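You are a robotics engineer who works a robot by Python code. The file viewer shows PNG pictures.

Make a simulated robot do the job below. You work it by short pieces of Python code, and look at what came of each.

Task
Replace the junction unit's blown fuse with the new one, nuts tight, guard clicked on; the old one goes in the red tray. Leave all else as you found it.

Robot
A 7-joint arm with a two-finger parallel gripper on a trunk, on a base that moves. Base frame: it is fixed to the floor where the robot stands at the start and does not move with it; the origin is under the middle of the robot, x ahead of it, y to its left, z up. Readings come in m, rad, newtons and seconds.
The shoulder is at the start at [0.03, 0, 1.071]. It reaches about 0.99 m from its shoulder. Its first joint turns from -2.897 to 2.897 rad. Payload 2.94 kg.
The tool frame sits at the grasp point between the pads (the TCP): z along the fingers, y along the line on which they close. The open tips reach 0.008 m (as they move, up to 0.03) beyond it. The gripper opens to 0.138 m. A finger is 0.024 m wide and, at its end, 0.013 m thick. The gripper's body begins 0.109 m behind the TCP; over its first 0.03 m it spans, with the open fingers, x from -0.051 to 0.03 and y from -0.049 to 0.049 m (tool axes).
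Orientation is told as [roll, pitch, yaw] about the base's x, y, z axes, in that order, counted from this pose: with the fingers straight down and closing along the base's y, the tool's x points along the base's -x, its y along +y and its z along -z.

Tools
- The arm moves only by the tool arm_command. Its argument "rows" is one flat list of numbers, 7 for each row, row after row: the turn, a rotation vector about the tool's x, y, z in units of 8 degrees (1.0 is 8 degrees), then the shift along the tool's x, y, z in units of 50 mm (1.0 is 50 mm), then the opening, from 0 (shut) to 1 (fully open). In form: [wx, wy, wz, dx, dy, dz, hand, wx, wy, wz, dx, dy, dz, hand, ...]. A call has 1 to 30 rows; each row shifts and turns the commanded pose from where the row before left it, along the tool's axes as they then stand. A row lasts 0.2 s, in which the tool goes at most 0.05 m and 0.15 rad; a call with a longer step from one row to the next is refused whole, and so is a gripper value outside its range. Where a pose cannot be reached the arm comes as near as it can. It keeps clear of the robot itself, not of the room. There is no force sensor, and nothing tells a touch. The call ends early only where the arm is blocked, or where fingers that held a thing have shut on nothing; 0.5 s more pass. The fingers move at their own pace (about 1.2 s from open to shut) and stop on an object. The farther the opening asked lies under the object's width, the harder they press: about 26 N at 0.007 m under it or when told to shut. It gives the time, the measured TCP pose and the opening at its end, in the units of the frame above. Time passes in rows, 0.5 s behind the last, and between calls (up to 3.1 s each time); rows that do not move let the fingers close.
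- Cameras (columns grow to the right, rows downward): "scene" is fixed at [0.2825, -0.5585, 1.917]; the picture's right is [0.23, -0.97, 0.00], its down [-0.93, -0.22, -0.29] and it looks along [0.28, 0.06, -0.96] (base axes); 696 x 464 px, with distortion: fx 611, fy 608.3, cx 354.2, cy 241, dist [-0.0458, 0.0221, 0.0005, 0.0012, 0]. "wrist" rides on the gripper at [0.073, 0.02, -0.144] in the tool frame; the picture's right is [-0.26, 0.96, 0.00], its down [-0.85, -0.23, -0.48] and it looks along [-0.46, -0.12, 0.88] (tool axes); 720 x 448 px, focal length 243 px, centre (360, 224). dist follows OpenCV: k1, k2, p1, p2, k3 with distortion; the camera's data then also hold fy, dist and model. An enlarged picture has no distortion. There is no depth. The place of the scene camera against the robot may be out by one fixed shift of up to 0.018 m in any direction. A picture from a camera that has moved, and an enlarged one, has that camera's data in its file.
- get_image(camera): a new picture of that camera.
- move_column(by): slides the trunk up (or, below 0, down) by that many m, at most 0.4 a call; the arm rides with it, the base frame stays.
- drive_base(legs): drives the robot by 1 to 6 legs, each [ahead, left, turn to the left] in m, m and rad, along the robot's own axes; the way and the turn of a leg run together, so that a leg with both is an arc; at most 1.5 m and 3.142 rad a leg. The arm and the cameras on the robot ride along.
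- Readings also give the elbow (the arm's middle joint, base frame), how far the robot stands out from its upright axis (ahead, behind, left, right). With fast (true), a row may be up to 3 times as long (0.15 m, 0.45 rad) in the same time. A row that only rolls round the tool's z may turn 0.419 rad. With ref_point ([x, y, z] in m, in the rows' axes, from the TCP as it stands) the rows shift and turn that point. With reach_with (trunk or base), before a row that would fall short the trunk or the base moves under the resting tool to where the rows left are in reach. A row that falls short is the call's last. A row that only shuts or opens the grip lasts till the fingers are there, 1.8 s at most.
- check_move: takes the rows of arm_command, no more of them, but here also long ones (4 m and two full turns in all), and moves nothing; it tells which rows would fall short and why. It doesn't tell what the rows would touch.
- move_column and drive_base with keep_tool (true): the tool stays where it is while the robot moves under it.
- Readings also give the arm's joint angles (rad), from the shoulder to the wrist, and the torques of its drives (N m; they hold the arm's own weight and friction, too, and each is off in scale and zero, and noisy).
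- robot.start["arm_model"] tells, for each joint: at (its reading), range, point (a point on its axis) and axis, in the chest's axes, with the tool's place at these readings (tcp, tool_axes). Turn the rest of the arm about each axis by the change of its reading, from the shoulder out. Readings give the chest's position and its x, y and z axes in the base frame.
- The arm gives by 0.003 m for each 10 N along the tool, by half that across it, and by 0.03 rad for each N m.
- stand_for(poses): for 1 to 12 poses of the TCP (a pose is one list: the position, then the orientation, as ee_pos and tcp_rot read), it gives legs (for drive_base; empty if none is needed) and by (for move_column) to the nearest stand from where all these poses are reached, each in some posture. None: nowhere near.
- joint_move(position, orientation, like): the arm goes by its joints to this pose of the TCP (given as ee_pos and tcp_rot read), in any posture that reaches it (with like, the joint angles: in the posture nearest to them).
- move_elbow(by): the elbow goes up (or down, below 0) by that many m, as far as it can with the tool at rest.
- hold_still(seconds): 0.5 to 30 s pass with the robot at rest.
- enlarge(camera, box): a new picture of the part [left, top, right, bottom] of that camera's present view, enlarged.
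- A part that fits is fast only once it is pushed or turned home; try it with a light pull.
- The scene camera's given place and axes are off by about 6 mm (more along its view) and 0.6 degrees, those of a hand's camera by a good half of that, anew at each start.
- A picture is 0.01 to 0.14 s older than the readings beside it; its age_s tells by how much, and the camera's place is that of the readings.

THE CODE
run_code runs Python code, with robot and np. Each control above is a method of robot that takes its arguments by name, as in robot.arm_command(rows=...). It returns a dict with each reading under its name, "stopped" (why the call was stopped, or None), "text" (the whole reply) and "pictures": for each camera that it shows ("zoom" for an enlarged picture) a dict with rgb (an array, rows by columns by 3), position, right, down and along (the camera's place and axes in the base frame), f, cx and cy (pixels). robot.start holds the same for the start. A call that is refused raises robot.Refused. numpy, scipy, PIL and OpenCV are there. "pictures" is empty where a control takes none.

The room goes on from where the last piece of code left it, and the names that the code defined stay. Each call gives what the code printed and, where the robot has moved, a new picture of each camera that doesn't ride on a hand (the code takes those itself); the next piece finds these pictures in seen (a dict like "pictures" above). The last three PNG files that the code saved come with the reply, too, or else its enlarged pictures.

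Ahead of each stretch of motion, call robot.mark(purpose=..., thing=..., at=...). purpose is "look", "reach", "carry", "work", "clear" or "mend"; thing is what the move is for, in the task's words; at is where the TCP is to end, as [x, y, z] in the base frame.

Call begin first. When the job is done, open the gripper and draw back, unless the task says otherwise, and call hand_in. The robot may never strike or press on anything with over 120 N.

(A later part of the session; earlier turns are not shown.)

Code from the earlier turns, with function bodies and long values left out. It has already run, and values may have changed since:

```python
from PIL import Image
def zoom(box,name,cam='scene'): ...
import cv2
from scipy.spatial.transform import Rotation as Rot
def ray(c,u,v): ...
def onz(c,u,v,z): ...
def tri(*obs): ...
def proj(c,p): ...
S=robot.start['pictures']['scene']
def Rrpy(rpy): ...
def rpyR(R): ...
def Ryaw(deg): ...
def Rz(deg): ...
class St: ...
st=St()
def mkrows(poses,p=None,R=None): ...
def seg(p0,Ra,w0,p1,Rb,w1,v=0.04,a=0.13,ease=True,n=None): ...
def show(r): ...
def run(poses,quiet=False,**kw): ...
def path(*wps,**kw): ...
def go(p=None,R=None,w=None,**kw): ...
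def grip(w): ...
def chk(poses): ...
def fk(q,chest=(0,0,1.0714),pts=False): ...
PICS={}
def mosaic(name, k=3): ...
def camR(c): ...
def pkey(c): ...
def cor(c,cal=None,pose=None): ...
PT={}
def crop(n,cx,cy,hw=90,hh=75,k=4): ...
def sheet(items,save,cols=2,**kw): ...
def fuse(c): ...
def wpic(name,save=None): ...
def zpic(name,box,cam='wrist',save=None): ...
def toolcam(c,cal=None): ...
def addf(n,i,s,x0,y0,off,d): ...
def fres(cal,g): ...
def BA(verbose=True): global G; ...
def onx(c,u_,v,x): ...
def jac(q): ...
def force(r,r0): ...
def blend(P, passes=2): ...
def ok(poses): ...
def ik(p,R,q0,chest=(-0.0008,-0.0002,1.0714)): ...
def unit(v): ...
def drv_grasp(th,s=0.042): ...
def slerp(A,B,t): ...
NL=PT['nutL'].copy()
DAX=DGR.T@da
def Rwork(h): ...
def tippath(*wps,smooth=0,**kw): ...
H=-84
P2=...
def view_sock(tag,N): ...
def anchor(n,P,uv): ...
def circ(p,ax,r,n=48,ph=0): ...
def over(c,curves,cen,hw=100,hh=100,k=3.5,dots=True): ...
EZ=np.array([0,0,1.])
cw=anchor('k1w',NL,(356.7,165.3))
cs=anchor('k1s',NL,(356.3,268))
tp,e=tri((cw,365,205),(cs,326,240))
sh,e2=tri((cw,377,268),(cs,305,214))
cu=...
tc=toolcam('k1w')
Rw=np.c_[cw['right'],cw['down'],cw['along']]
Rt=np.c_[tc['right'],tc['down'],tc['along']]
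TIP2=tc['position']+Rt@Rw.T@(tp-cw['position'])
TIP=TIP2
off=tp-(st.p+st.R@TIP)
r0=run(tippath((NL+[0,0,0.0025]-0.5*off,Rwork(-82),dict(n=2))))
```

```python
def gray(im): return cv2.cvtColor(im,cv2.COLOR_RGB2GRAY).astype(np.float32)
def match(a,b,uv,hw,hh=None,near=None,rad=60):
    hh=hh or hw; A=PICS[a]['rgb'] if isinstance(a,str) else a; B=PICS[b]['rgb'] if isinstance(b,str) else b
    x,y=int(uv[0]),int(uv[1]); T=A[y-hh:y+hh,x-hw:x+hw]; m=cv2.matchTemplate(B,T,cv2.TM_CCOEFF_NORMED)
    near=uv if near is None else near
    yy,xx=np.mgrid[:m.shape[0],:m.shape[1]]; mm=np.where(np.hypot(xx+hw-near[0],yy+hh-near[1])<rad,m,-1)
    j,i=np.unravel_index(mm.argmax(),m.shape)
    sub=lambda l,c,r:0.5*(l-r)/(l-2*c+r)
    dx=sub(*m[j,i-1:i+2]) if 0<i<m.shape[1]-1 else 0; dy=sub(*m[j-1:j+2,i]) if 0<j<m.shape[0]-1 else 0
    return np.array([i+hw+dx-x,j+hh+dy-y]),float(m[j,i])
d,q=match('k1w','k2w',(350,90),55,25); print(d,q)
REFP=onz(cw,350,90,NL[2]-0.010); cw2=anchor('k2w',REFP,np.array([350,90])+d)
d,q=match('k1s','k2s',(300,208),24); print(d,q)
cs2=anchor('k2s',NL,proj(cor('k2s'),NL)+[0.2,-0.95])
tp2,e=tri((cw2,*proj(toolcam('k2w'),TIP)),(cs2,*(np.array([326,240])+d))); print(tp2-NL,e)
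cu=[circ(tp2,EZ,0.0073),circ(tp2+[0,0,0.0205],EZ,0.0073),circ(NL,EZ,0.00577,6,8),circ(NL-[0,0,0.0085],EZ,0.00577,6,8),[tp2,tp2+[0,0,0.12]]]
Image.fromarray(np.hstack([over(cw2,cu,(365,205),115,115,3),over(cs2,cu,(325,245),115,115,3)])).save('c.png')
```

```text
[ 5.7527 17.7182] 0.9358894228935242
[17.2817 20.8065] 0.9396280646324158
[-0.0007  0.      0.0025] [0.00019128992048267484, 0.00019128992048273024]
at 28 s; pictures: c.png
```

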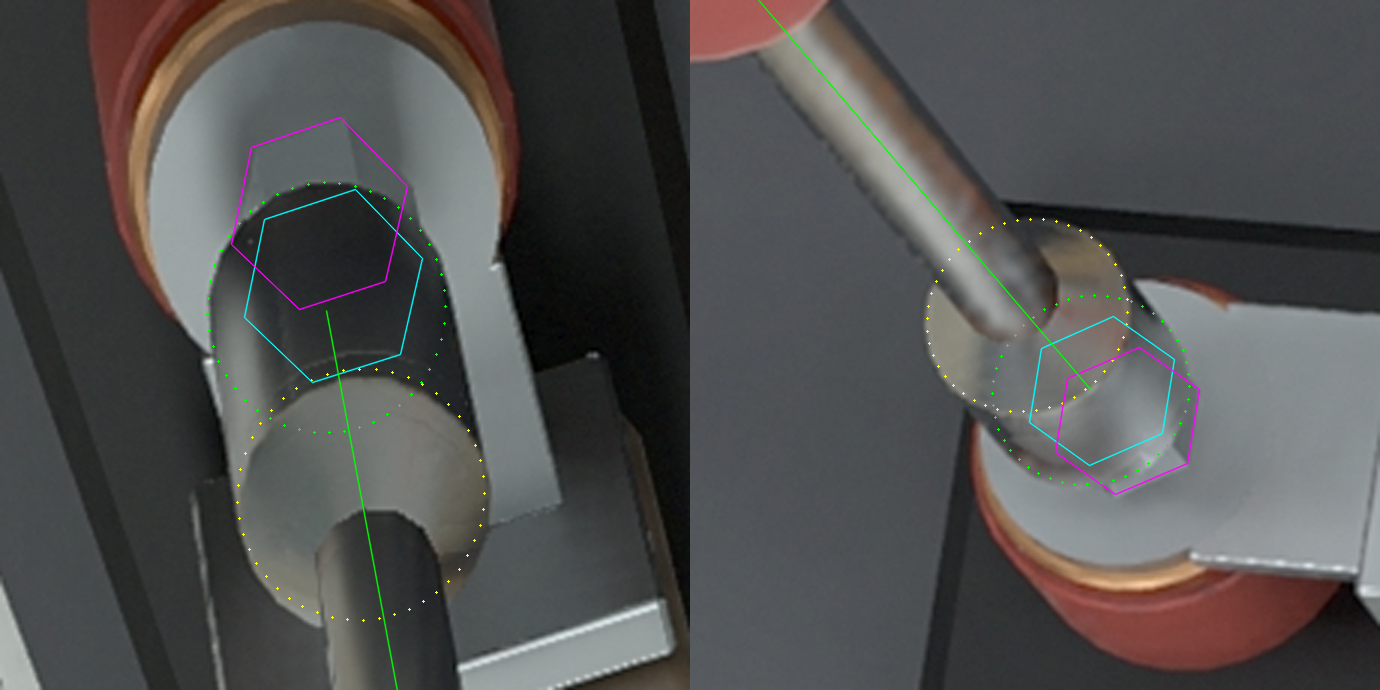

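```python
SBOX={'L':[166,224,256,284],'R':[222,229,312,289]}
def shots(tag,side):
    uv=proj(toolcam('m6_lo'),TIP); zpic(tag+'w',[uv[0]-60,uv[1]-32,uv[0]+60,uv[1]+42]); zpic(tag+'s',SBOX[side],'scene')
def sockview(tag,side,N,save='a.png',ph=8):
    shots(tag,side); cw=cor(tag+'w'); cs=cor(tag+'s')
    d,q=match('k1s',tag+'s',(300,208),24,near=proj(cs,N+[0,0,0.02]),rad=40)
    uv=np.array([326,240])+d; o,dd=ray(cs,*uv)
    # height at which the scene ray passes the nut's axis, and the miss
    t=((N-o)[:2]@dd[:2])/(dd[:2]@dd[:2]); p=o+t*dd
    print('scene: tip-nut on axis',np.round((p-N)*1e3,1),'q',round(q,2),'| reading tip-nut',np.round((PICS[tag+'w']['tp']+PICS[tag+'w']['tR']@TIP-N)*1e3,1),'cmd',np.round((st.p+st.R@TIP-N)*1e3,1))
    tc=toolcam(tag+'w'); tc['rgb']=cw['rgb']
    A=over(tc,[circ(TIP,DAX,0.0073),circ(TIP-DAX*0.0205,DAX,0.0073)],(362,195),115,115,3)
    B=over(cs,[circ(N,EZ,0.0073),circ(N-[0,0,0.008],EZ,0.0073)],proj(cs,N+[0,0,0.008]),115,115,3)
    Image.fromarray(np.hstack([A,B])).save(save)
robot.mark(purpose='work',thing='left nut',at=(st.p+[0,0,-0.009]).tolist())
r=run(path((st.p+[0.0007,0,-0.001],None,None),(st.p+[0.0007,0,-0.005],None,None,dict(n=2))))
print(force(r,r0)); sockview('k3','L',NL)
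```

```text
t 29.4 pos [0.5038, -0.2419, 1.1163] rot [0.001, -0.559, -1.433] w 0.0338 | err mm [-0.   2.3  3. ] deg [-0.02 -0.05 -0.07] stop None
   q [-0.288, 0.286, -0.627, 1.613, -0.38, 1.075, 1.283] tau [0.02, -10.47, -1.42, -5.78, -0.12, -0.4, 0.12]
[ 0.942  -1.097  -7.5342]
scene: tip-nut on axis [ 0.3 -0.2  2.1] q 0.87 | reading tip-nut [0.4 0.7 0.3] cmd [ 0.9 -1.3 -2.8]
at 29 s; pictures: scene, a.png
```

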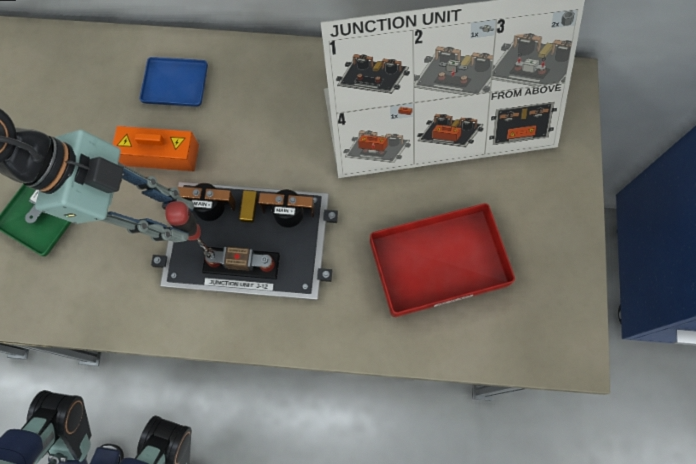

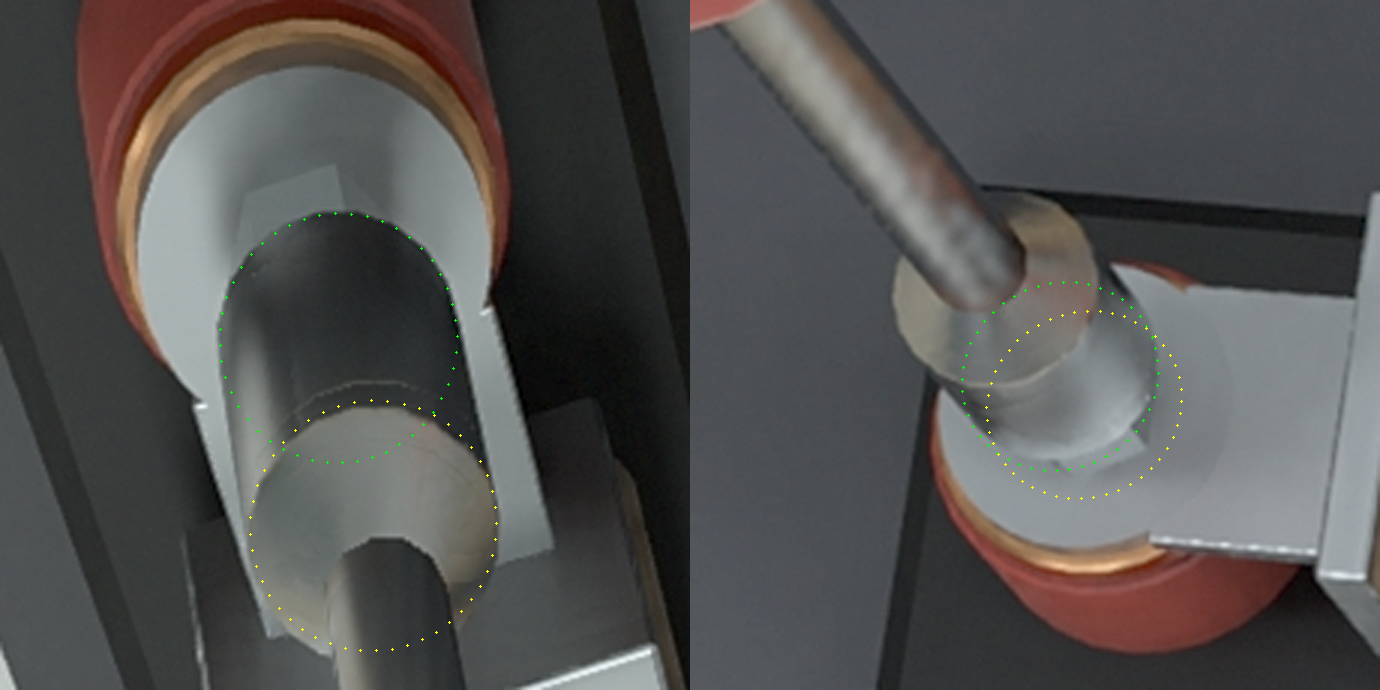

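```python
tc_=st.p+st.R@TIP
r=run(tippath((tc_+[-0.0005,0.0002,0.0006],Rwork(-52),dict(a=0.09,ease=False))))
print(force(r,r0)); sockview('k4','L',NL)
```

```text
t 31.1 pos [0.4967, -0.2474, 1.1175] rot [0.004, -0.562, -0.909] w 0.0338 | err mm [-0.4 -0.4  3.6] deg [-0.04 -0.28  0.04] stop None
   q [-0.204, 0.08, -0.576, 1.834, -0.34, 0.778, 0.737] tau [-0.54, -7.88, 0.01, -7.34, -0.12, -0.4, 0.09]
[ 3.3205  0.6458 -6.5289]
scene: tip-nut on axis [ 0.  -0.   2.6] q 0.83 | reading tip-nut [ 1.2 -0.7  0.8] cmd [ 0.4 -1.1 -2.2]
at 31 s; pictures: scene, a.png
```

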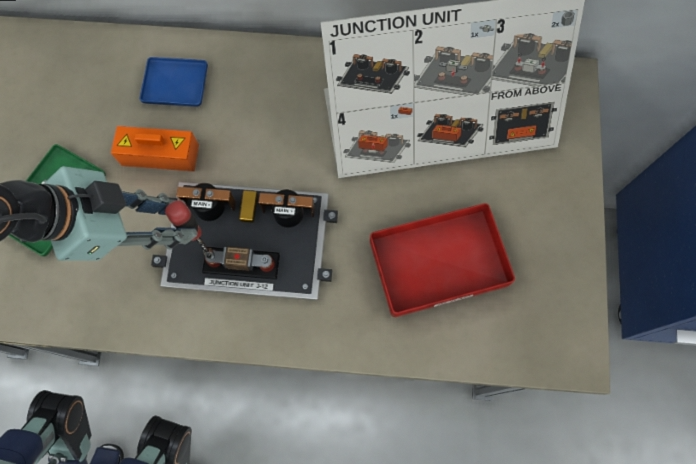

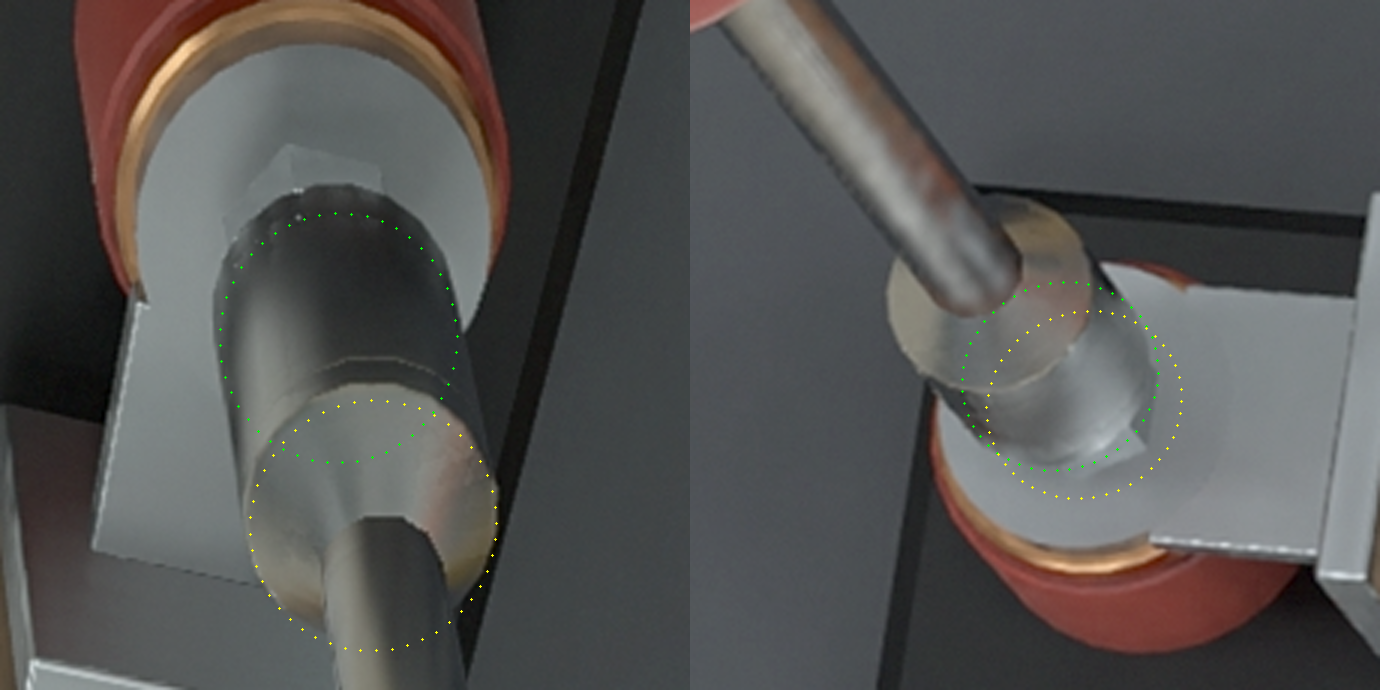

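```python
PIV=TIP-DAX*0.188
def retip(tag,uv):
    # new tip on the hand camera's ray, same length from the grip
    global TIP,DAX
    o,d=ray(toolcam(tag),*uv); L=np.linalg.norm(TIP-PIV); b=(o-PIV)@d; t=-b+np.sqrt(b*b-((o-PIV)@(o-PIV)-L*L))
    n=o+d*t; print('tip moved',np.round((n-TIP)*1e3,1)); TIP=n; DAX=unit(TIP-PIV)
def cr2uv(x,y): return np.array([247+x/3,80+y/3])
retip('k4w',cr2uv(333,310))
tc_=st.p+st.R@TIP
P=tippath((tc_+[0,-0.0003,0],Rwork(-20),dict(a=0.08,ease=False)))
if ok(P):
    r=run(P); print(force(r,r0)); sockview('k5','L',NL)
```

```text
tip moved [ 1.6  0.2 -1. ]
t 32.7 pos [0.4924, -0.2505, 1.1169] rot [0.005, -0.573, -0.358] w 0.0338 | err mm [0.5 1.4 3.1] deg [ 0.18 -0.35 -0.36] stop None
   q [-0.047, 0.019, -0.613, 1.901, 0.204, 0.674, -0.33] tau [-0.39, -6.65, 0.46, -7.53, 0.06, -0.66, 0.07]
[ 9.3188  0.0726 -8.8652]
scene: tip-nut on axis [-0.6  0.5  4.5] q 0.8 | reading tip-nut [0.8 2.1 0.7] cmd [-0.6  0.1 -2.1]
at 33 s; pictures: scene, a.png
```

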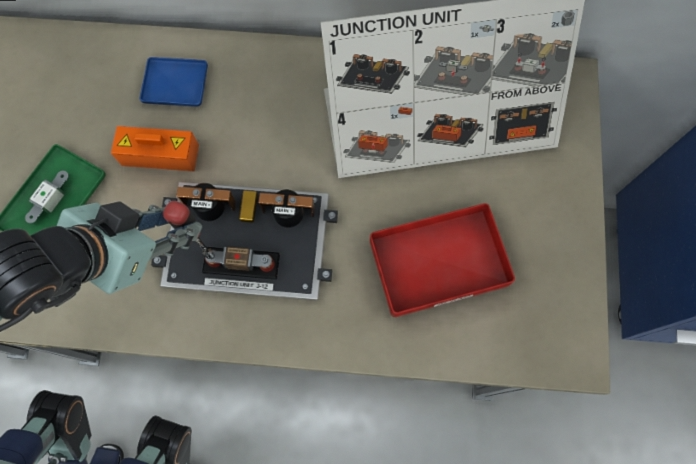

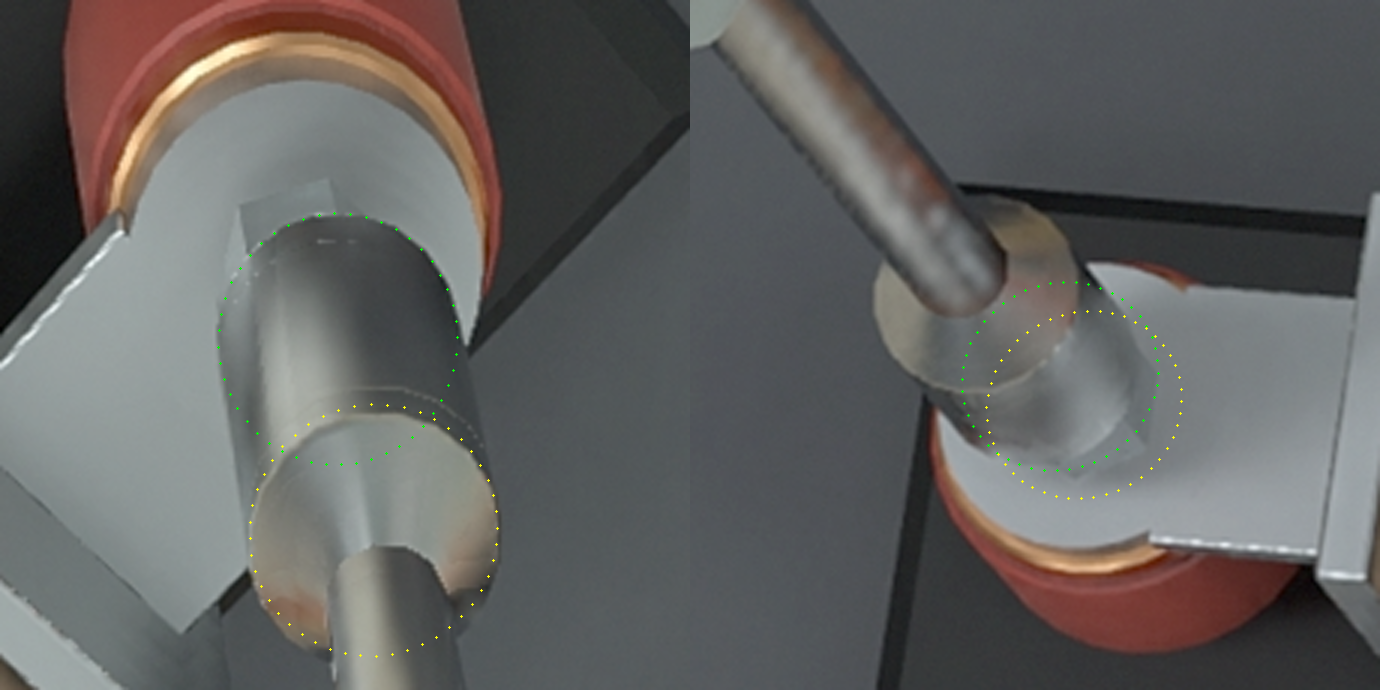

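```python
tc_=st.p+st.R@TIP; r1=st.last
r=run(tippath((tc_+[0.0,-0.0016,0.002],Rwork(-21.5),dict(n=2)))); print(force(r,r1)); sockview('k6','L',NL)
```

```text
t 33.4 pos [0.492, -0.2531, 1.1165] rot [0.003, -0.569, -0.377] w 0.0338 | err mm [-0.   0.1  0.7] deg [ 0.17 -0.11 -0.01] stop None
   q [-0.052, 0.019, -0.609, 1.897, 0.175, 0.674, -0.283] tau [0.09, -8.11, -0.15, -9.07, 0.15, -0.95, -0.12]
[-1.0746  0.1463  3.6907]
scene: tip-nut on axis [-0.5  0.4  2.5] q 0.86 | reading tip-nut [-0.8 -0.3  0.2] cmd [-0.6 -1.5 -0.1]
at 33 s; pictures: scene, a.png
```

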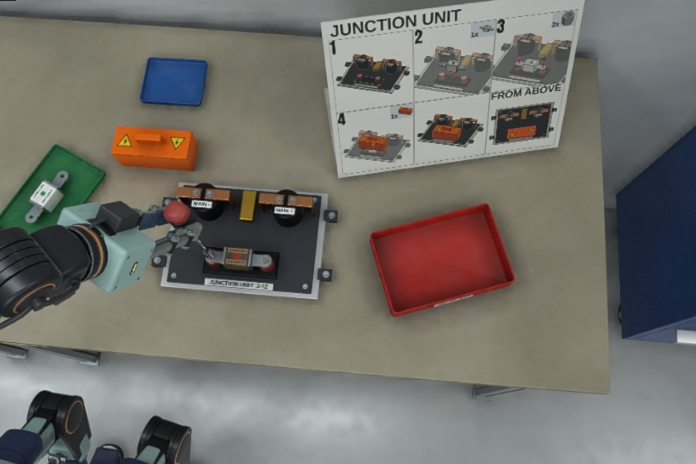

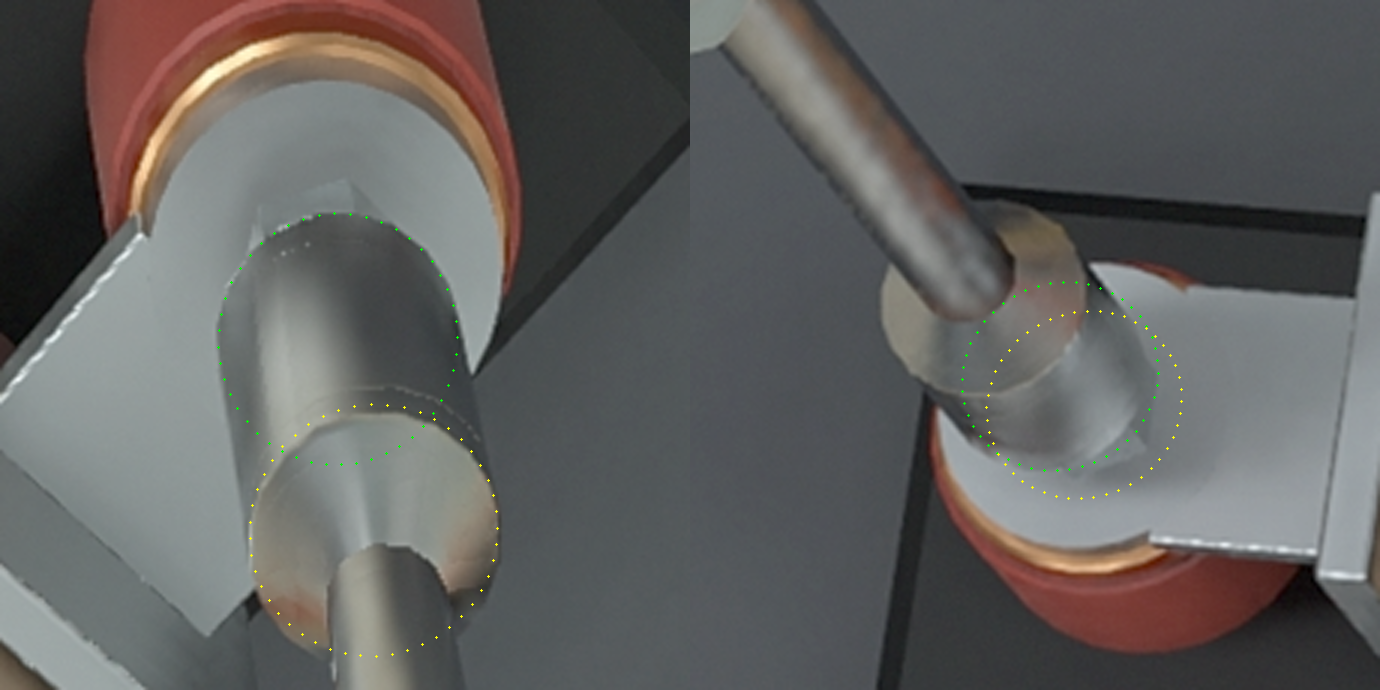

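```python
tc_=st.p+st.R@TIP; r1=st.last
r=run(tippath((tc_+[0.0002,-0.0004,-0.002],None,dict(n=2)))); print(force(r,r1)); sockview('k7','L',NL)
```

```text
t 33.9 pos [0.4923, -0.2536, 1.1166] rot [0.002, -0.564, -0.377] w 0.0338 | err mm [ 0.1 -0.   2.8] deg [ 0.23  0.18 -0.04] stop None
   q [-0.051, 0.024, -0.611, 1.892, 0.18, 0.679, -0.288] tau [1.04, -6.64, -0.73, -7.28, -0.05, -0.91, -0.1]
[ 1.3964 -2.0276 -4.5604]
scene: tip-nut on axis [-0.6  0.4  0.2] q 0.87 | reading tip-nut [-1.5 -0.5  0.3] cmd [-0.4 -1.9 -2.1]
at 34 s; pictures: scene, a.png
```

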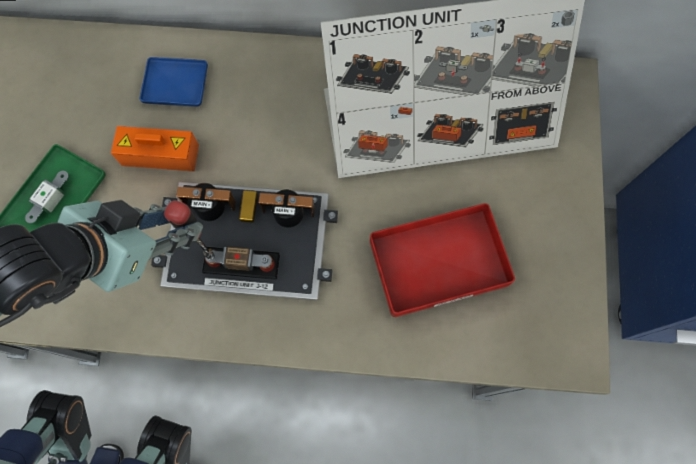

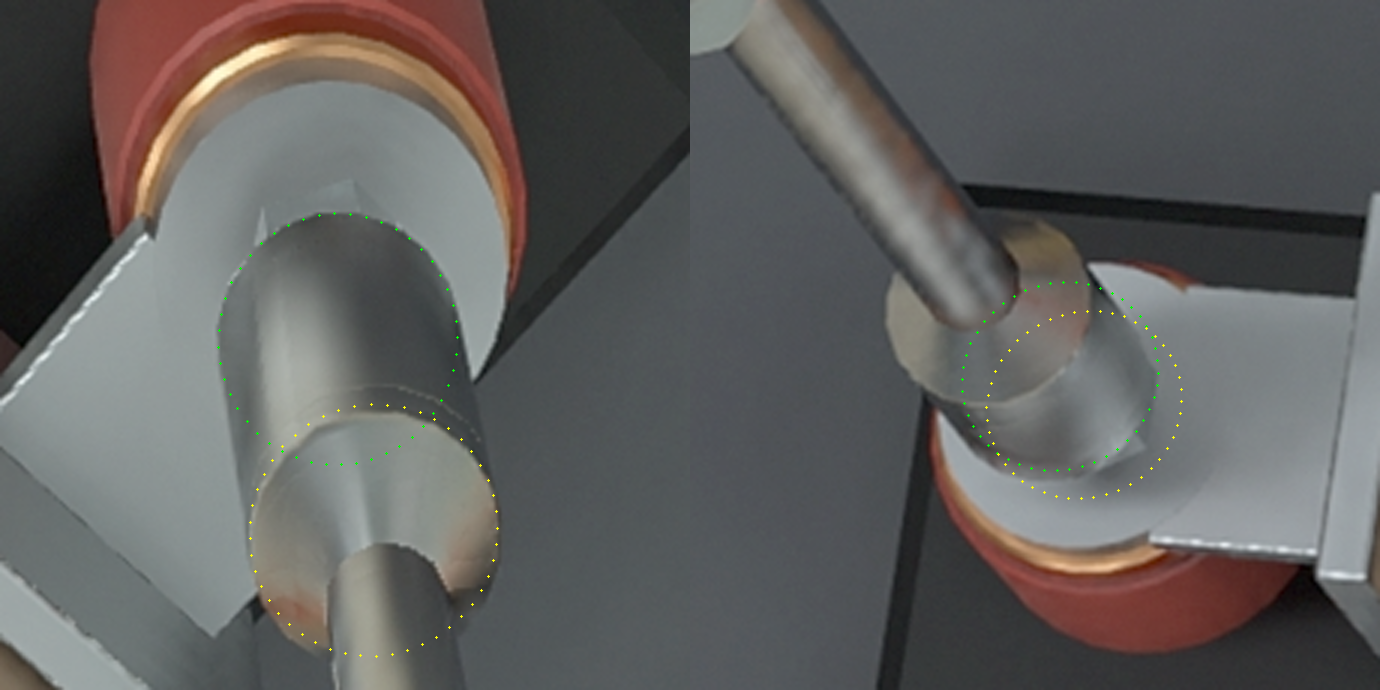

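```python
def avgpic(name,box,cam,n=6):
    ims=[zpic(name,box,cam)['rgb'].astype(float) for _ in range(n)]; PICS[name]['rgb']=np.mean(ims,0).astype(np.uint8); return PICS[name]
uv=proj(toolcam('m6_lo'),TIP)
a=avgpic('q7w',[uv[0]-20,uv[1]-14,uv[0]+20,uv[1]+11],'wrist')
Sc=dict(S);Sc['cam']='scene'; uv=proj(cor(Sc),NL)
b=avgpic('q7s',[uv[0]-15,uv[1]-11,uv[0]+15,uv[1]+9],'scene')
print(a['f'],b['f'],a['rgb'].shape)
Image.fromarray(a['rgb']).save('a.png');Image.fromarray(b['rgb']).save('b.png')
tc=toolcam('q7w'); e2=np.array([0,1.,0]); e1=np.cross(e2,DAX)
for ang in range(-90,91,10): print(ang,proj(tc,TIP+0.0073*(np.cos(np.radians(ang))*e1+np.sin(np.radians(ang))*e2)).round())
o,_=crop('w_sock',190,150,110,70,6); Image.fromarray(np.clip(255*(o/255.)**0.6,0,255).astype(np.uint8)).save('c.png')
```

```text
3889.5 9103.6 (448, 720, 3)
-90 [258. 281.]
-80 [254. 262.]
-70 [253. 243.]
-60 [255. 223.]
-50 [261. 205.]
-40 [270. 187.]
-30 [281. 171.]
-20 [295. 158.]
-10 [311. 147.]
0 [328. 139.]
10 [347. 135.]
20 [366. 134.]
30 [385. 137.]
40 [402. 144.]
50 [419. 153.]
60 [433. 165.]
70 [446. 180.]
80 [455. 197.]
90 [461. 215.]
at 34 s; pictures: a.png, b.png, c.png
```

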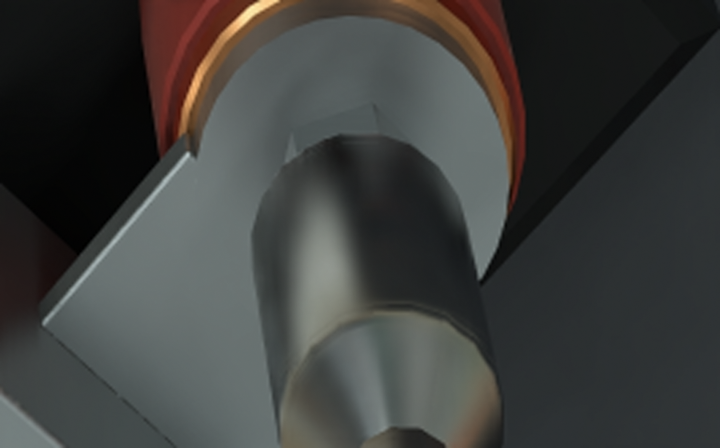

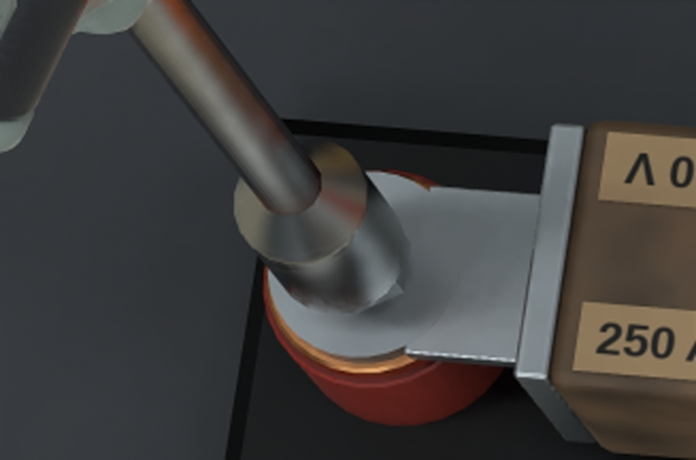

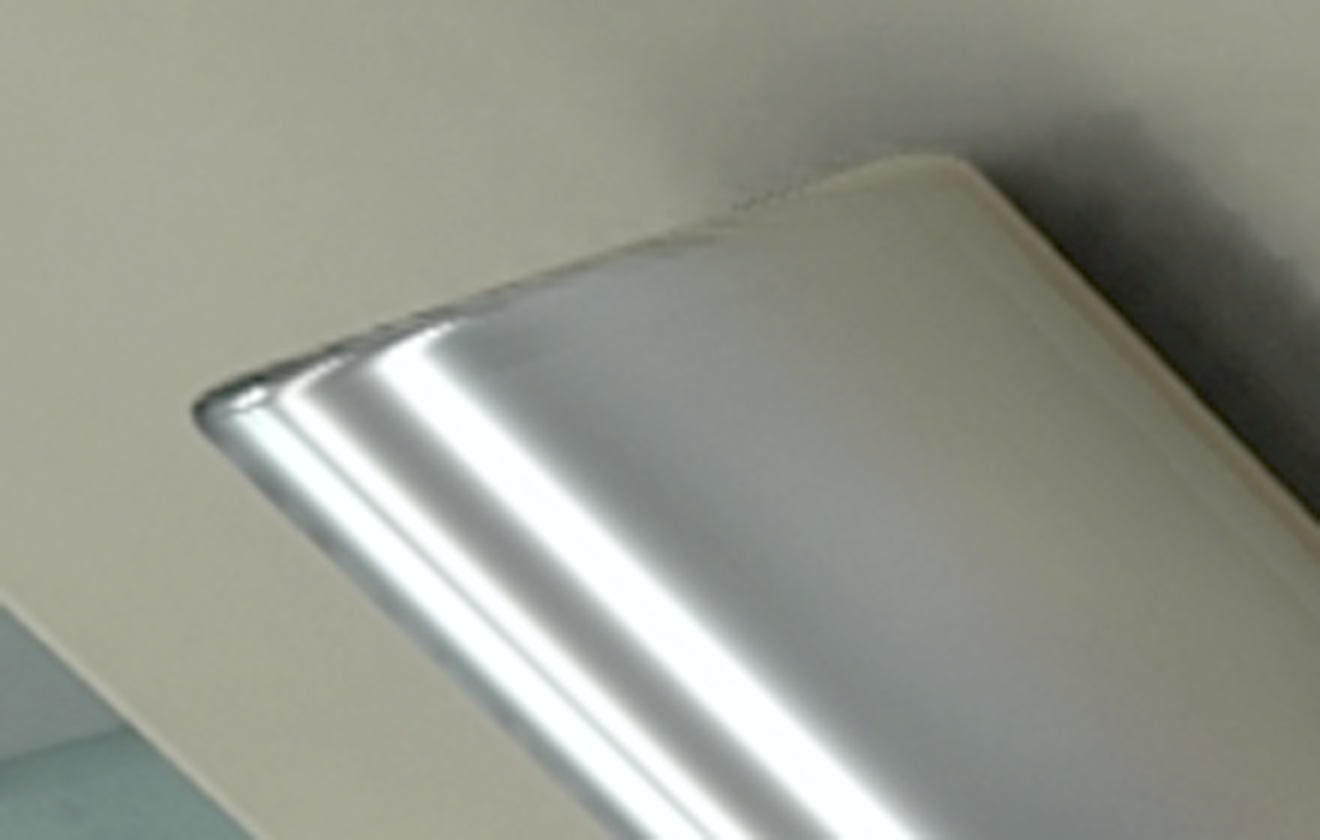

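```python
def az(a): return np.array([np.cos(np.radians(a)),np.sin(np.radians(a)),0])
def lean(a,deg): return Rot.from_rotvec(np.cross(EZ,az(a))*np.radians(deg)).as_matrix()
c0=NL+[-0.0003,-0.0018,0]; A=az(68); Rl=lean(68,4)@Rwork(-21.7)
r1=run(tippath((c0+0.0008*A+[0,0,0.0015],slerp(st.R,Rl,0.4),dict(n=1)),(c0+0.0016*A+[0,0,0.001],Rl,dict(n=1)),(c0+0.0016*A+[0,0,-0.0012],Rl,dict(n=2))))
sockview('k8','L',NL,'a.png')
r=run(tippath((c0-0.0012*A+[0,0,-0.0016],Rl,dict(n=4,ease=False)))); print(force(r,r1))
sockview('k9','L',NL,'b.png')
```

```text
t 35.0 pos [0.4983, -0.2377, 1.1151] rot [-0.084, -0.571, -0.331] w 0.0338 | err mm [0.1 1.3 0.8] deg [-0.09 -0.25  0.15] stop None
   q [-0.101, 0.007, -0.571, 1.913, -0.007, 0.646, -0.108] tau [-0.24, -8.97, 0.28, -8.32, -0.04, -1.07, 0.11]
scene: tip-nut on axis [-0.3  0.2  9.1] q 0.87 | reading tip-nut [ 1.3  0.3 -0.5] cmd [ 0.3 -0.3 -1.2]
t 36.2 pos [0.496, -0.2409, 1.1153] rot [-0.072, -0.571, -0.336] w 0.0338 | err mm [-1.1  0.7  1.4] deg [ 0.45 -0.44  0.23] stop None
   q [-0.094, 0.007, -0.578, 1.915, 0.019, 0.646, -0.136] tau [1.19, -6.88, -0.79, -8.06, -0.29, -0.64, -0.08]
[-1.3342 -1.414  -1.4523]
scene: tip-nut on axis [-0.2  0.1  6.1] q 0.9 | reading tip-nut [ 0.6 -0.4  0.1] cmd [-0.7 -2.9 -1.6]
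at 36 s; pictures: scene, a.png, b.png
```

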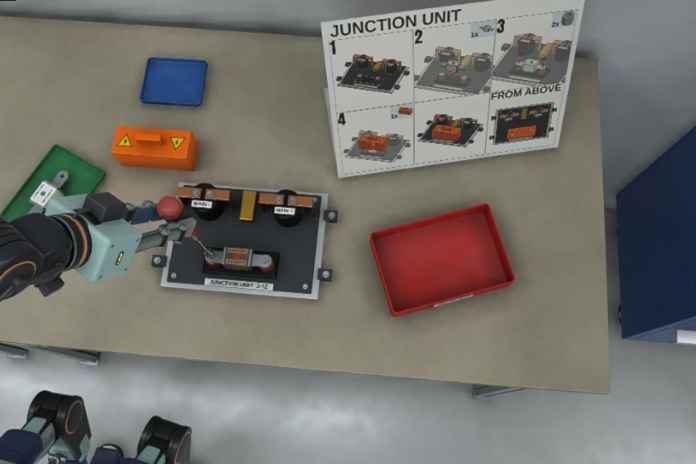

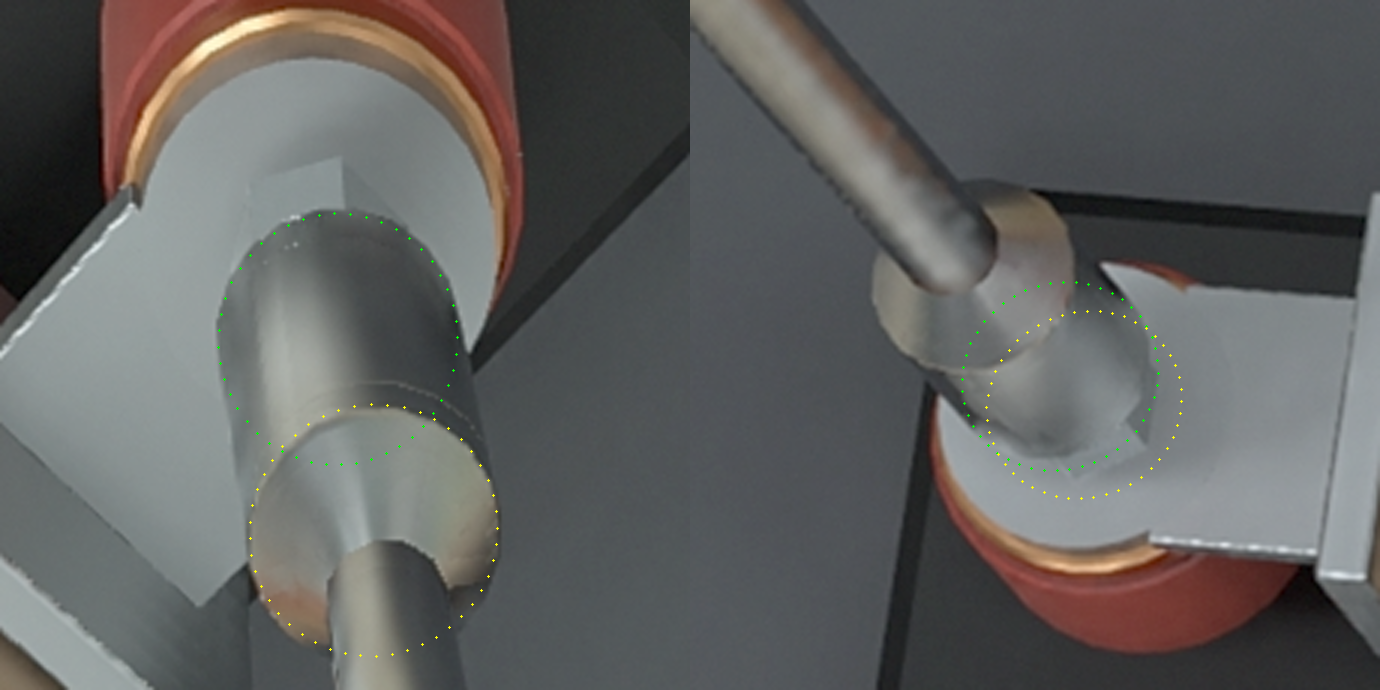

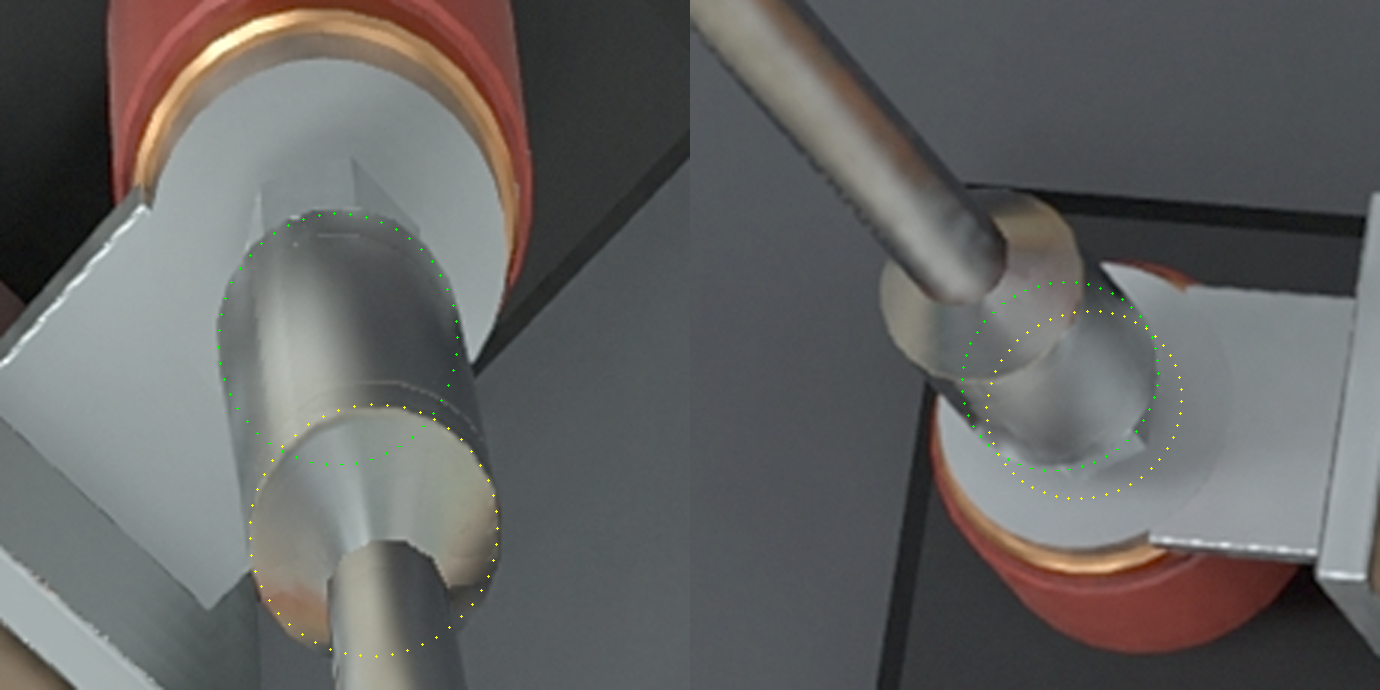

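```python
def tipz(): 
    c=wpic('tmp'); return (c['tp']+c['tR']@TIP)
for i,h in enumerate((-32,-42,-52)):
    r=run(tippath((c0-0.0012*A+[0,0,-0.002],lean(68,4)@Rwork(h),dict(n=3,ease=False))))
    sockview('k1%d'%i,'L',NL,'abc'[i]+'.png')
    if tipz()[2]-NL[2]<-0.0012: break
```

```text
t 37.2 pos [0.4978, -0.2376, 1.1156] rot [-0.074, -0.584, -0.516] w 0.0338 | err mm [-0.3  1.8  2.2] deg [ 0.24 -0.47  0.14] stop None
   q [-0.138, 0.009, -0.541, 1.918, -0.216, 0.653, 0.269] tau [1.55, -7.86, -0.94, -7.32, -0.56, -0.4, -0.14]
scene: tip-nut on axis [-0.4  0.3  6.1] q 0.86 | reading tip-nut [ 1.  -0.1  0.3] cmd [-0.7 -2.9 -2. ]
t 38.1 pos [0.4977, -0.2359, 1.1157] rot [-0.067, -0.596, -0.698] w 0.0338 | err mm [-1.7  1.5  2.5] deg [ 0.29 -0.63 -0.09] stop None
   q [-0.176, 0.035, -0.52, 1.897, -0.386, 0.709, 0.613] tau [1.55, -7.61, -1.38, -7.44, -0.71, -0.12, -0.08]
scene: tip-nut on axis [-0.3  0.2  5.3] q 0.88 | reading tip-nut [ 0.7 -0.4  0.3] cmd [-0.7 -2.9 -2. ]
t 39.4 pos [0.4998, -0.2339, 1.1149] rot [-0.065, -0.606, -0.876] w 0.0338 | err mm [-1.3  1.8  1.9] deg [ 0.11 -0.49 -0.24] stop None
   q [-0.216, 0.08, -0.51, 1.855, -0.489, 0.794, 0.887] tau [0.51, -8.34, -0.76, -6.92, -0.55, 0.25, -0.06]
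scene: tip-nut on axis [-0.3  0.2  5.3] q 0.9 | reading tip-nut [ 0.6 -0.3  0.5] cmd [-0.7 -2.9 -2. ]
at 39 s; pictures: scene, a.png, b.png, c.png
```

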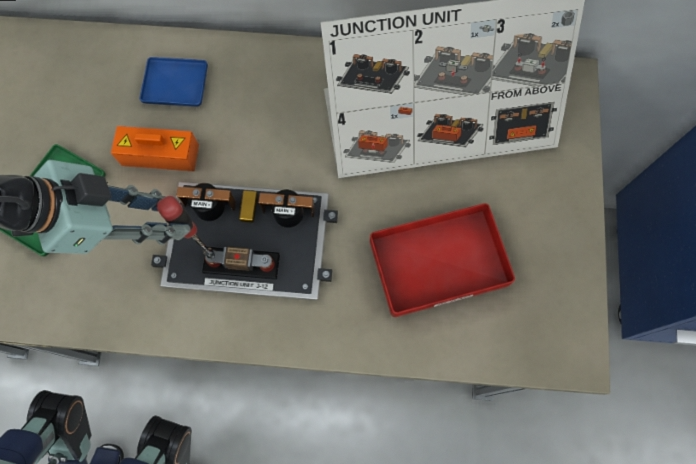

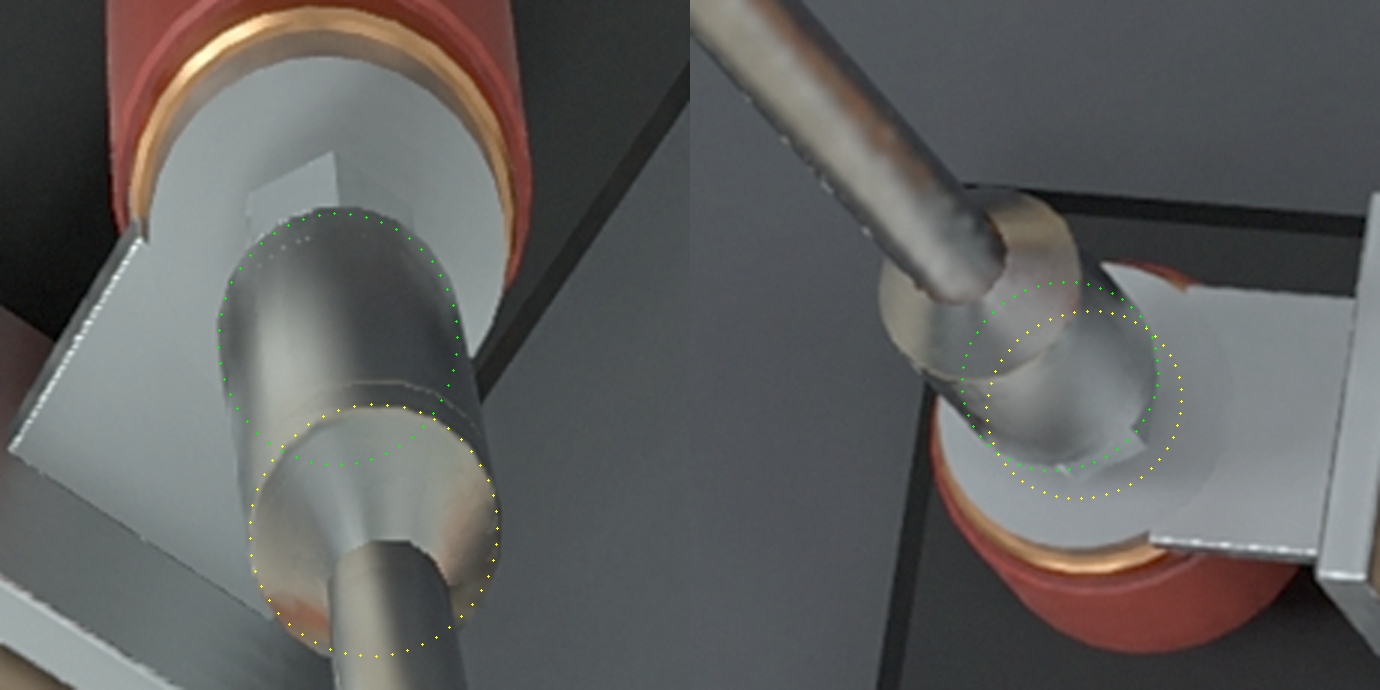

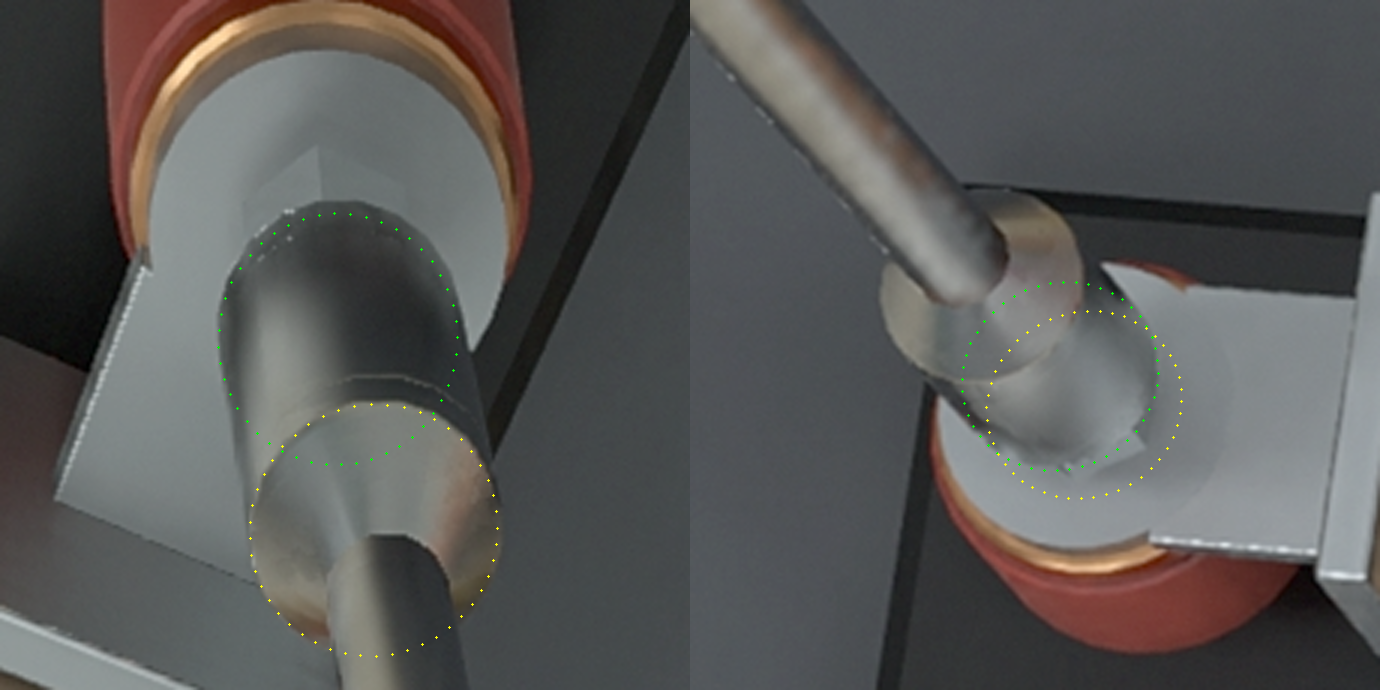

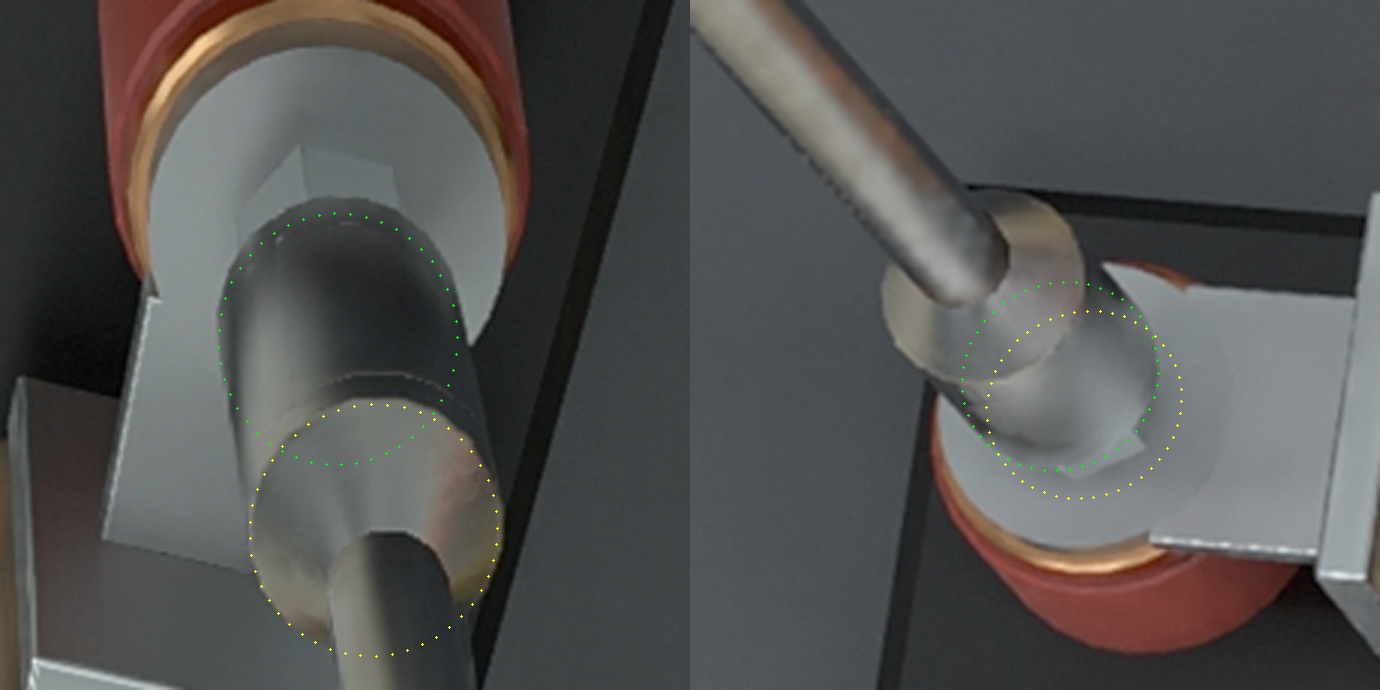

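```python
for i,h in enumerate((-62,-72,-82)):
    r=run(tippath((c0-0.0008*A+[0.0003,0,-0.0024],lean(68,3)@Rwork(h),dict(n=3,ease=False))))
    sockview('k2%d'%i,'L',NL,'abc'[i]+'.png')
    if tipz()[2]-NL[2]<-0.0012: break
```

```text
t 40.3 pos [0.5027, -0.2365, 1.1138] rot [-0.046, -0.599, -1.052] w 0.0338 | err mm [0.6 0.7 0.9] deg [ 0.21 -0.08  0.27] stop None
   q [-0.234, 0.138, -0.518, 1.796, -0.499, 0.88, 1.056] tau [1.18, -11.45, -1.41, -8.79, -0.95, -0.28, -0.08]
scene: tip-nut on axis [-0.3  0.2  1.3] q 0.91 | reading tip-nut [ 0.8 -1.  -1.7] cmd [-0.3 -2.5 -2.4]
at 40 s; pictures: scene, a.png
```

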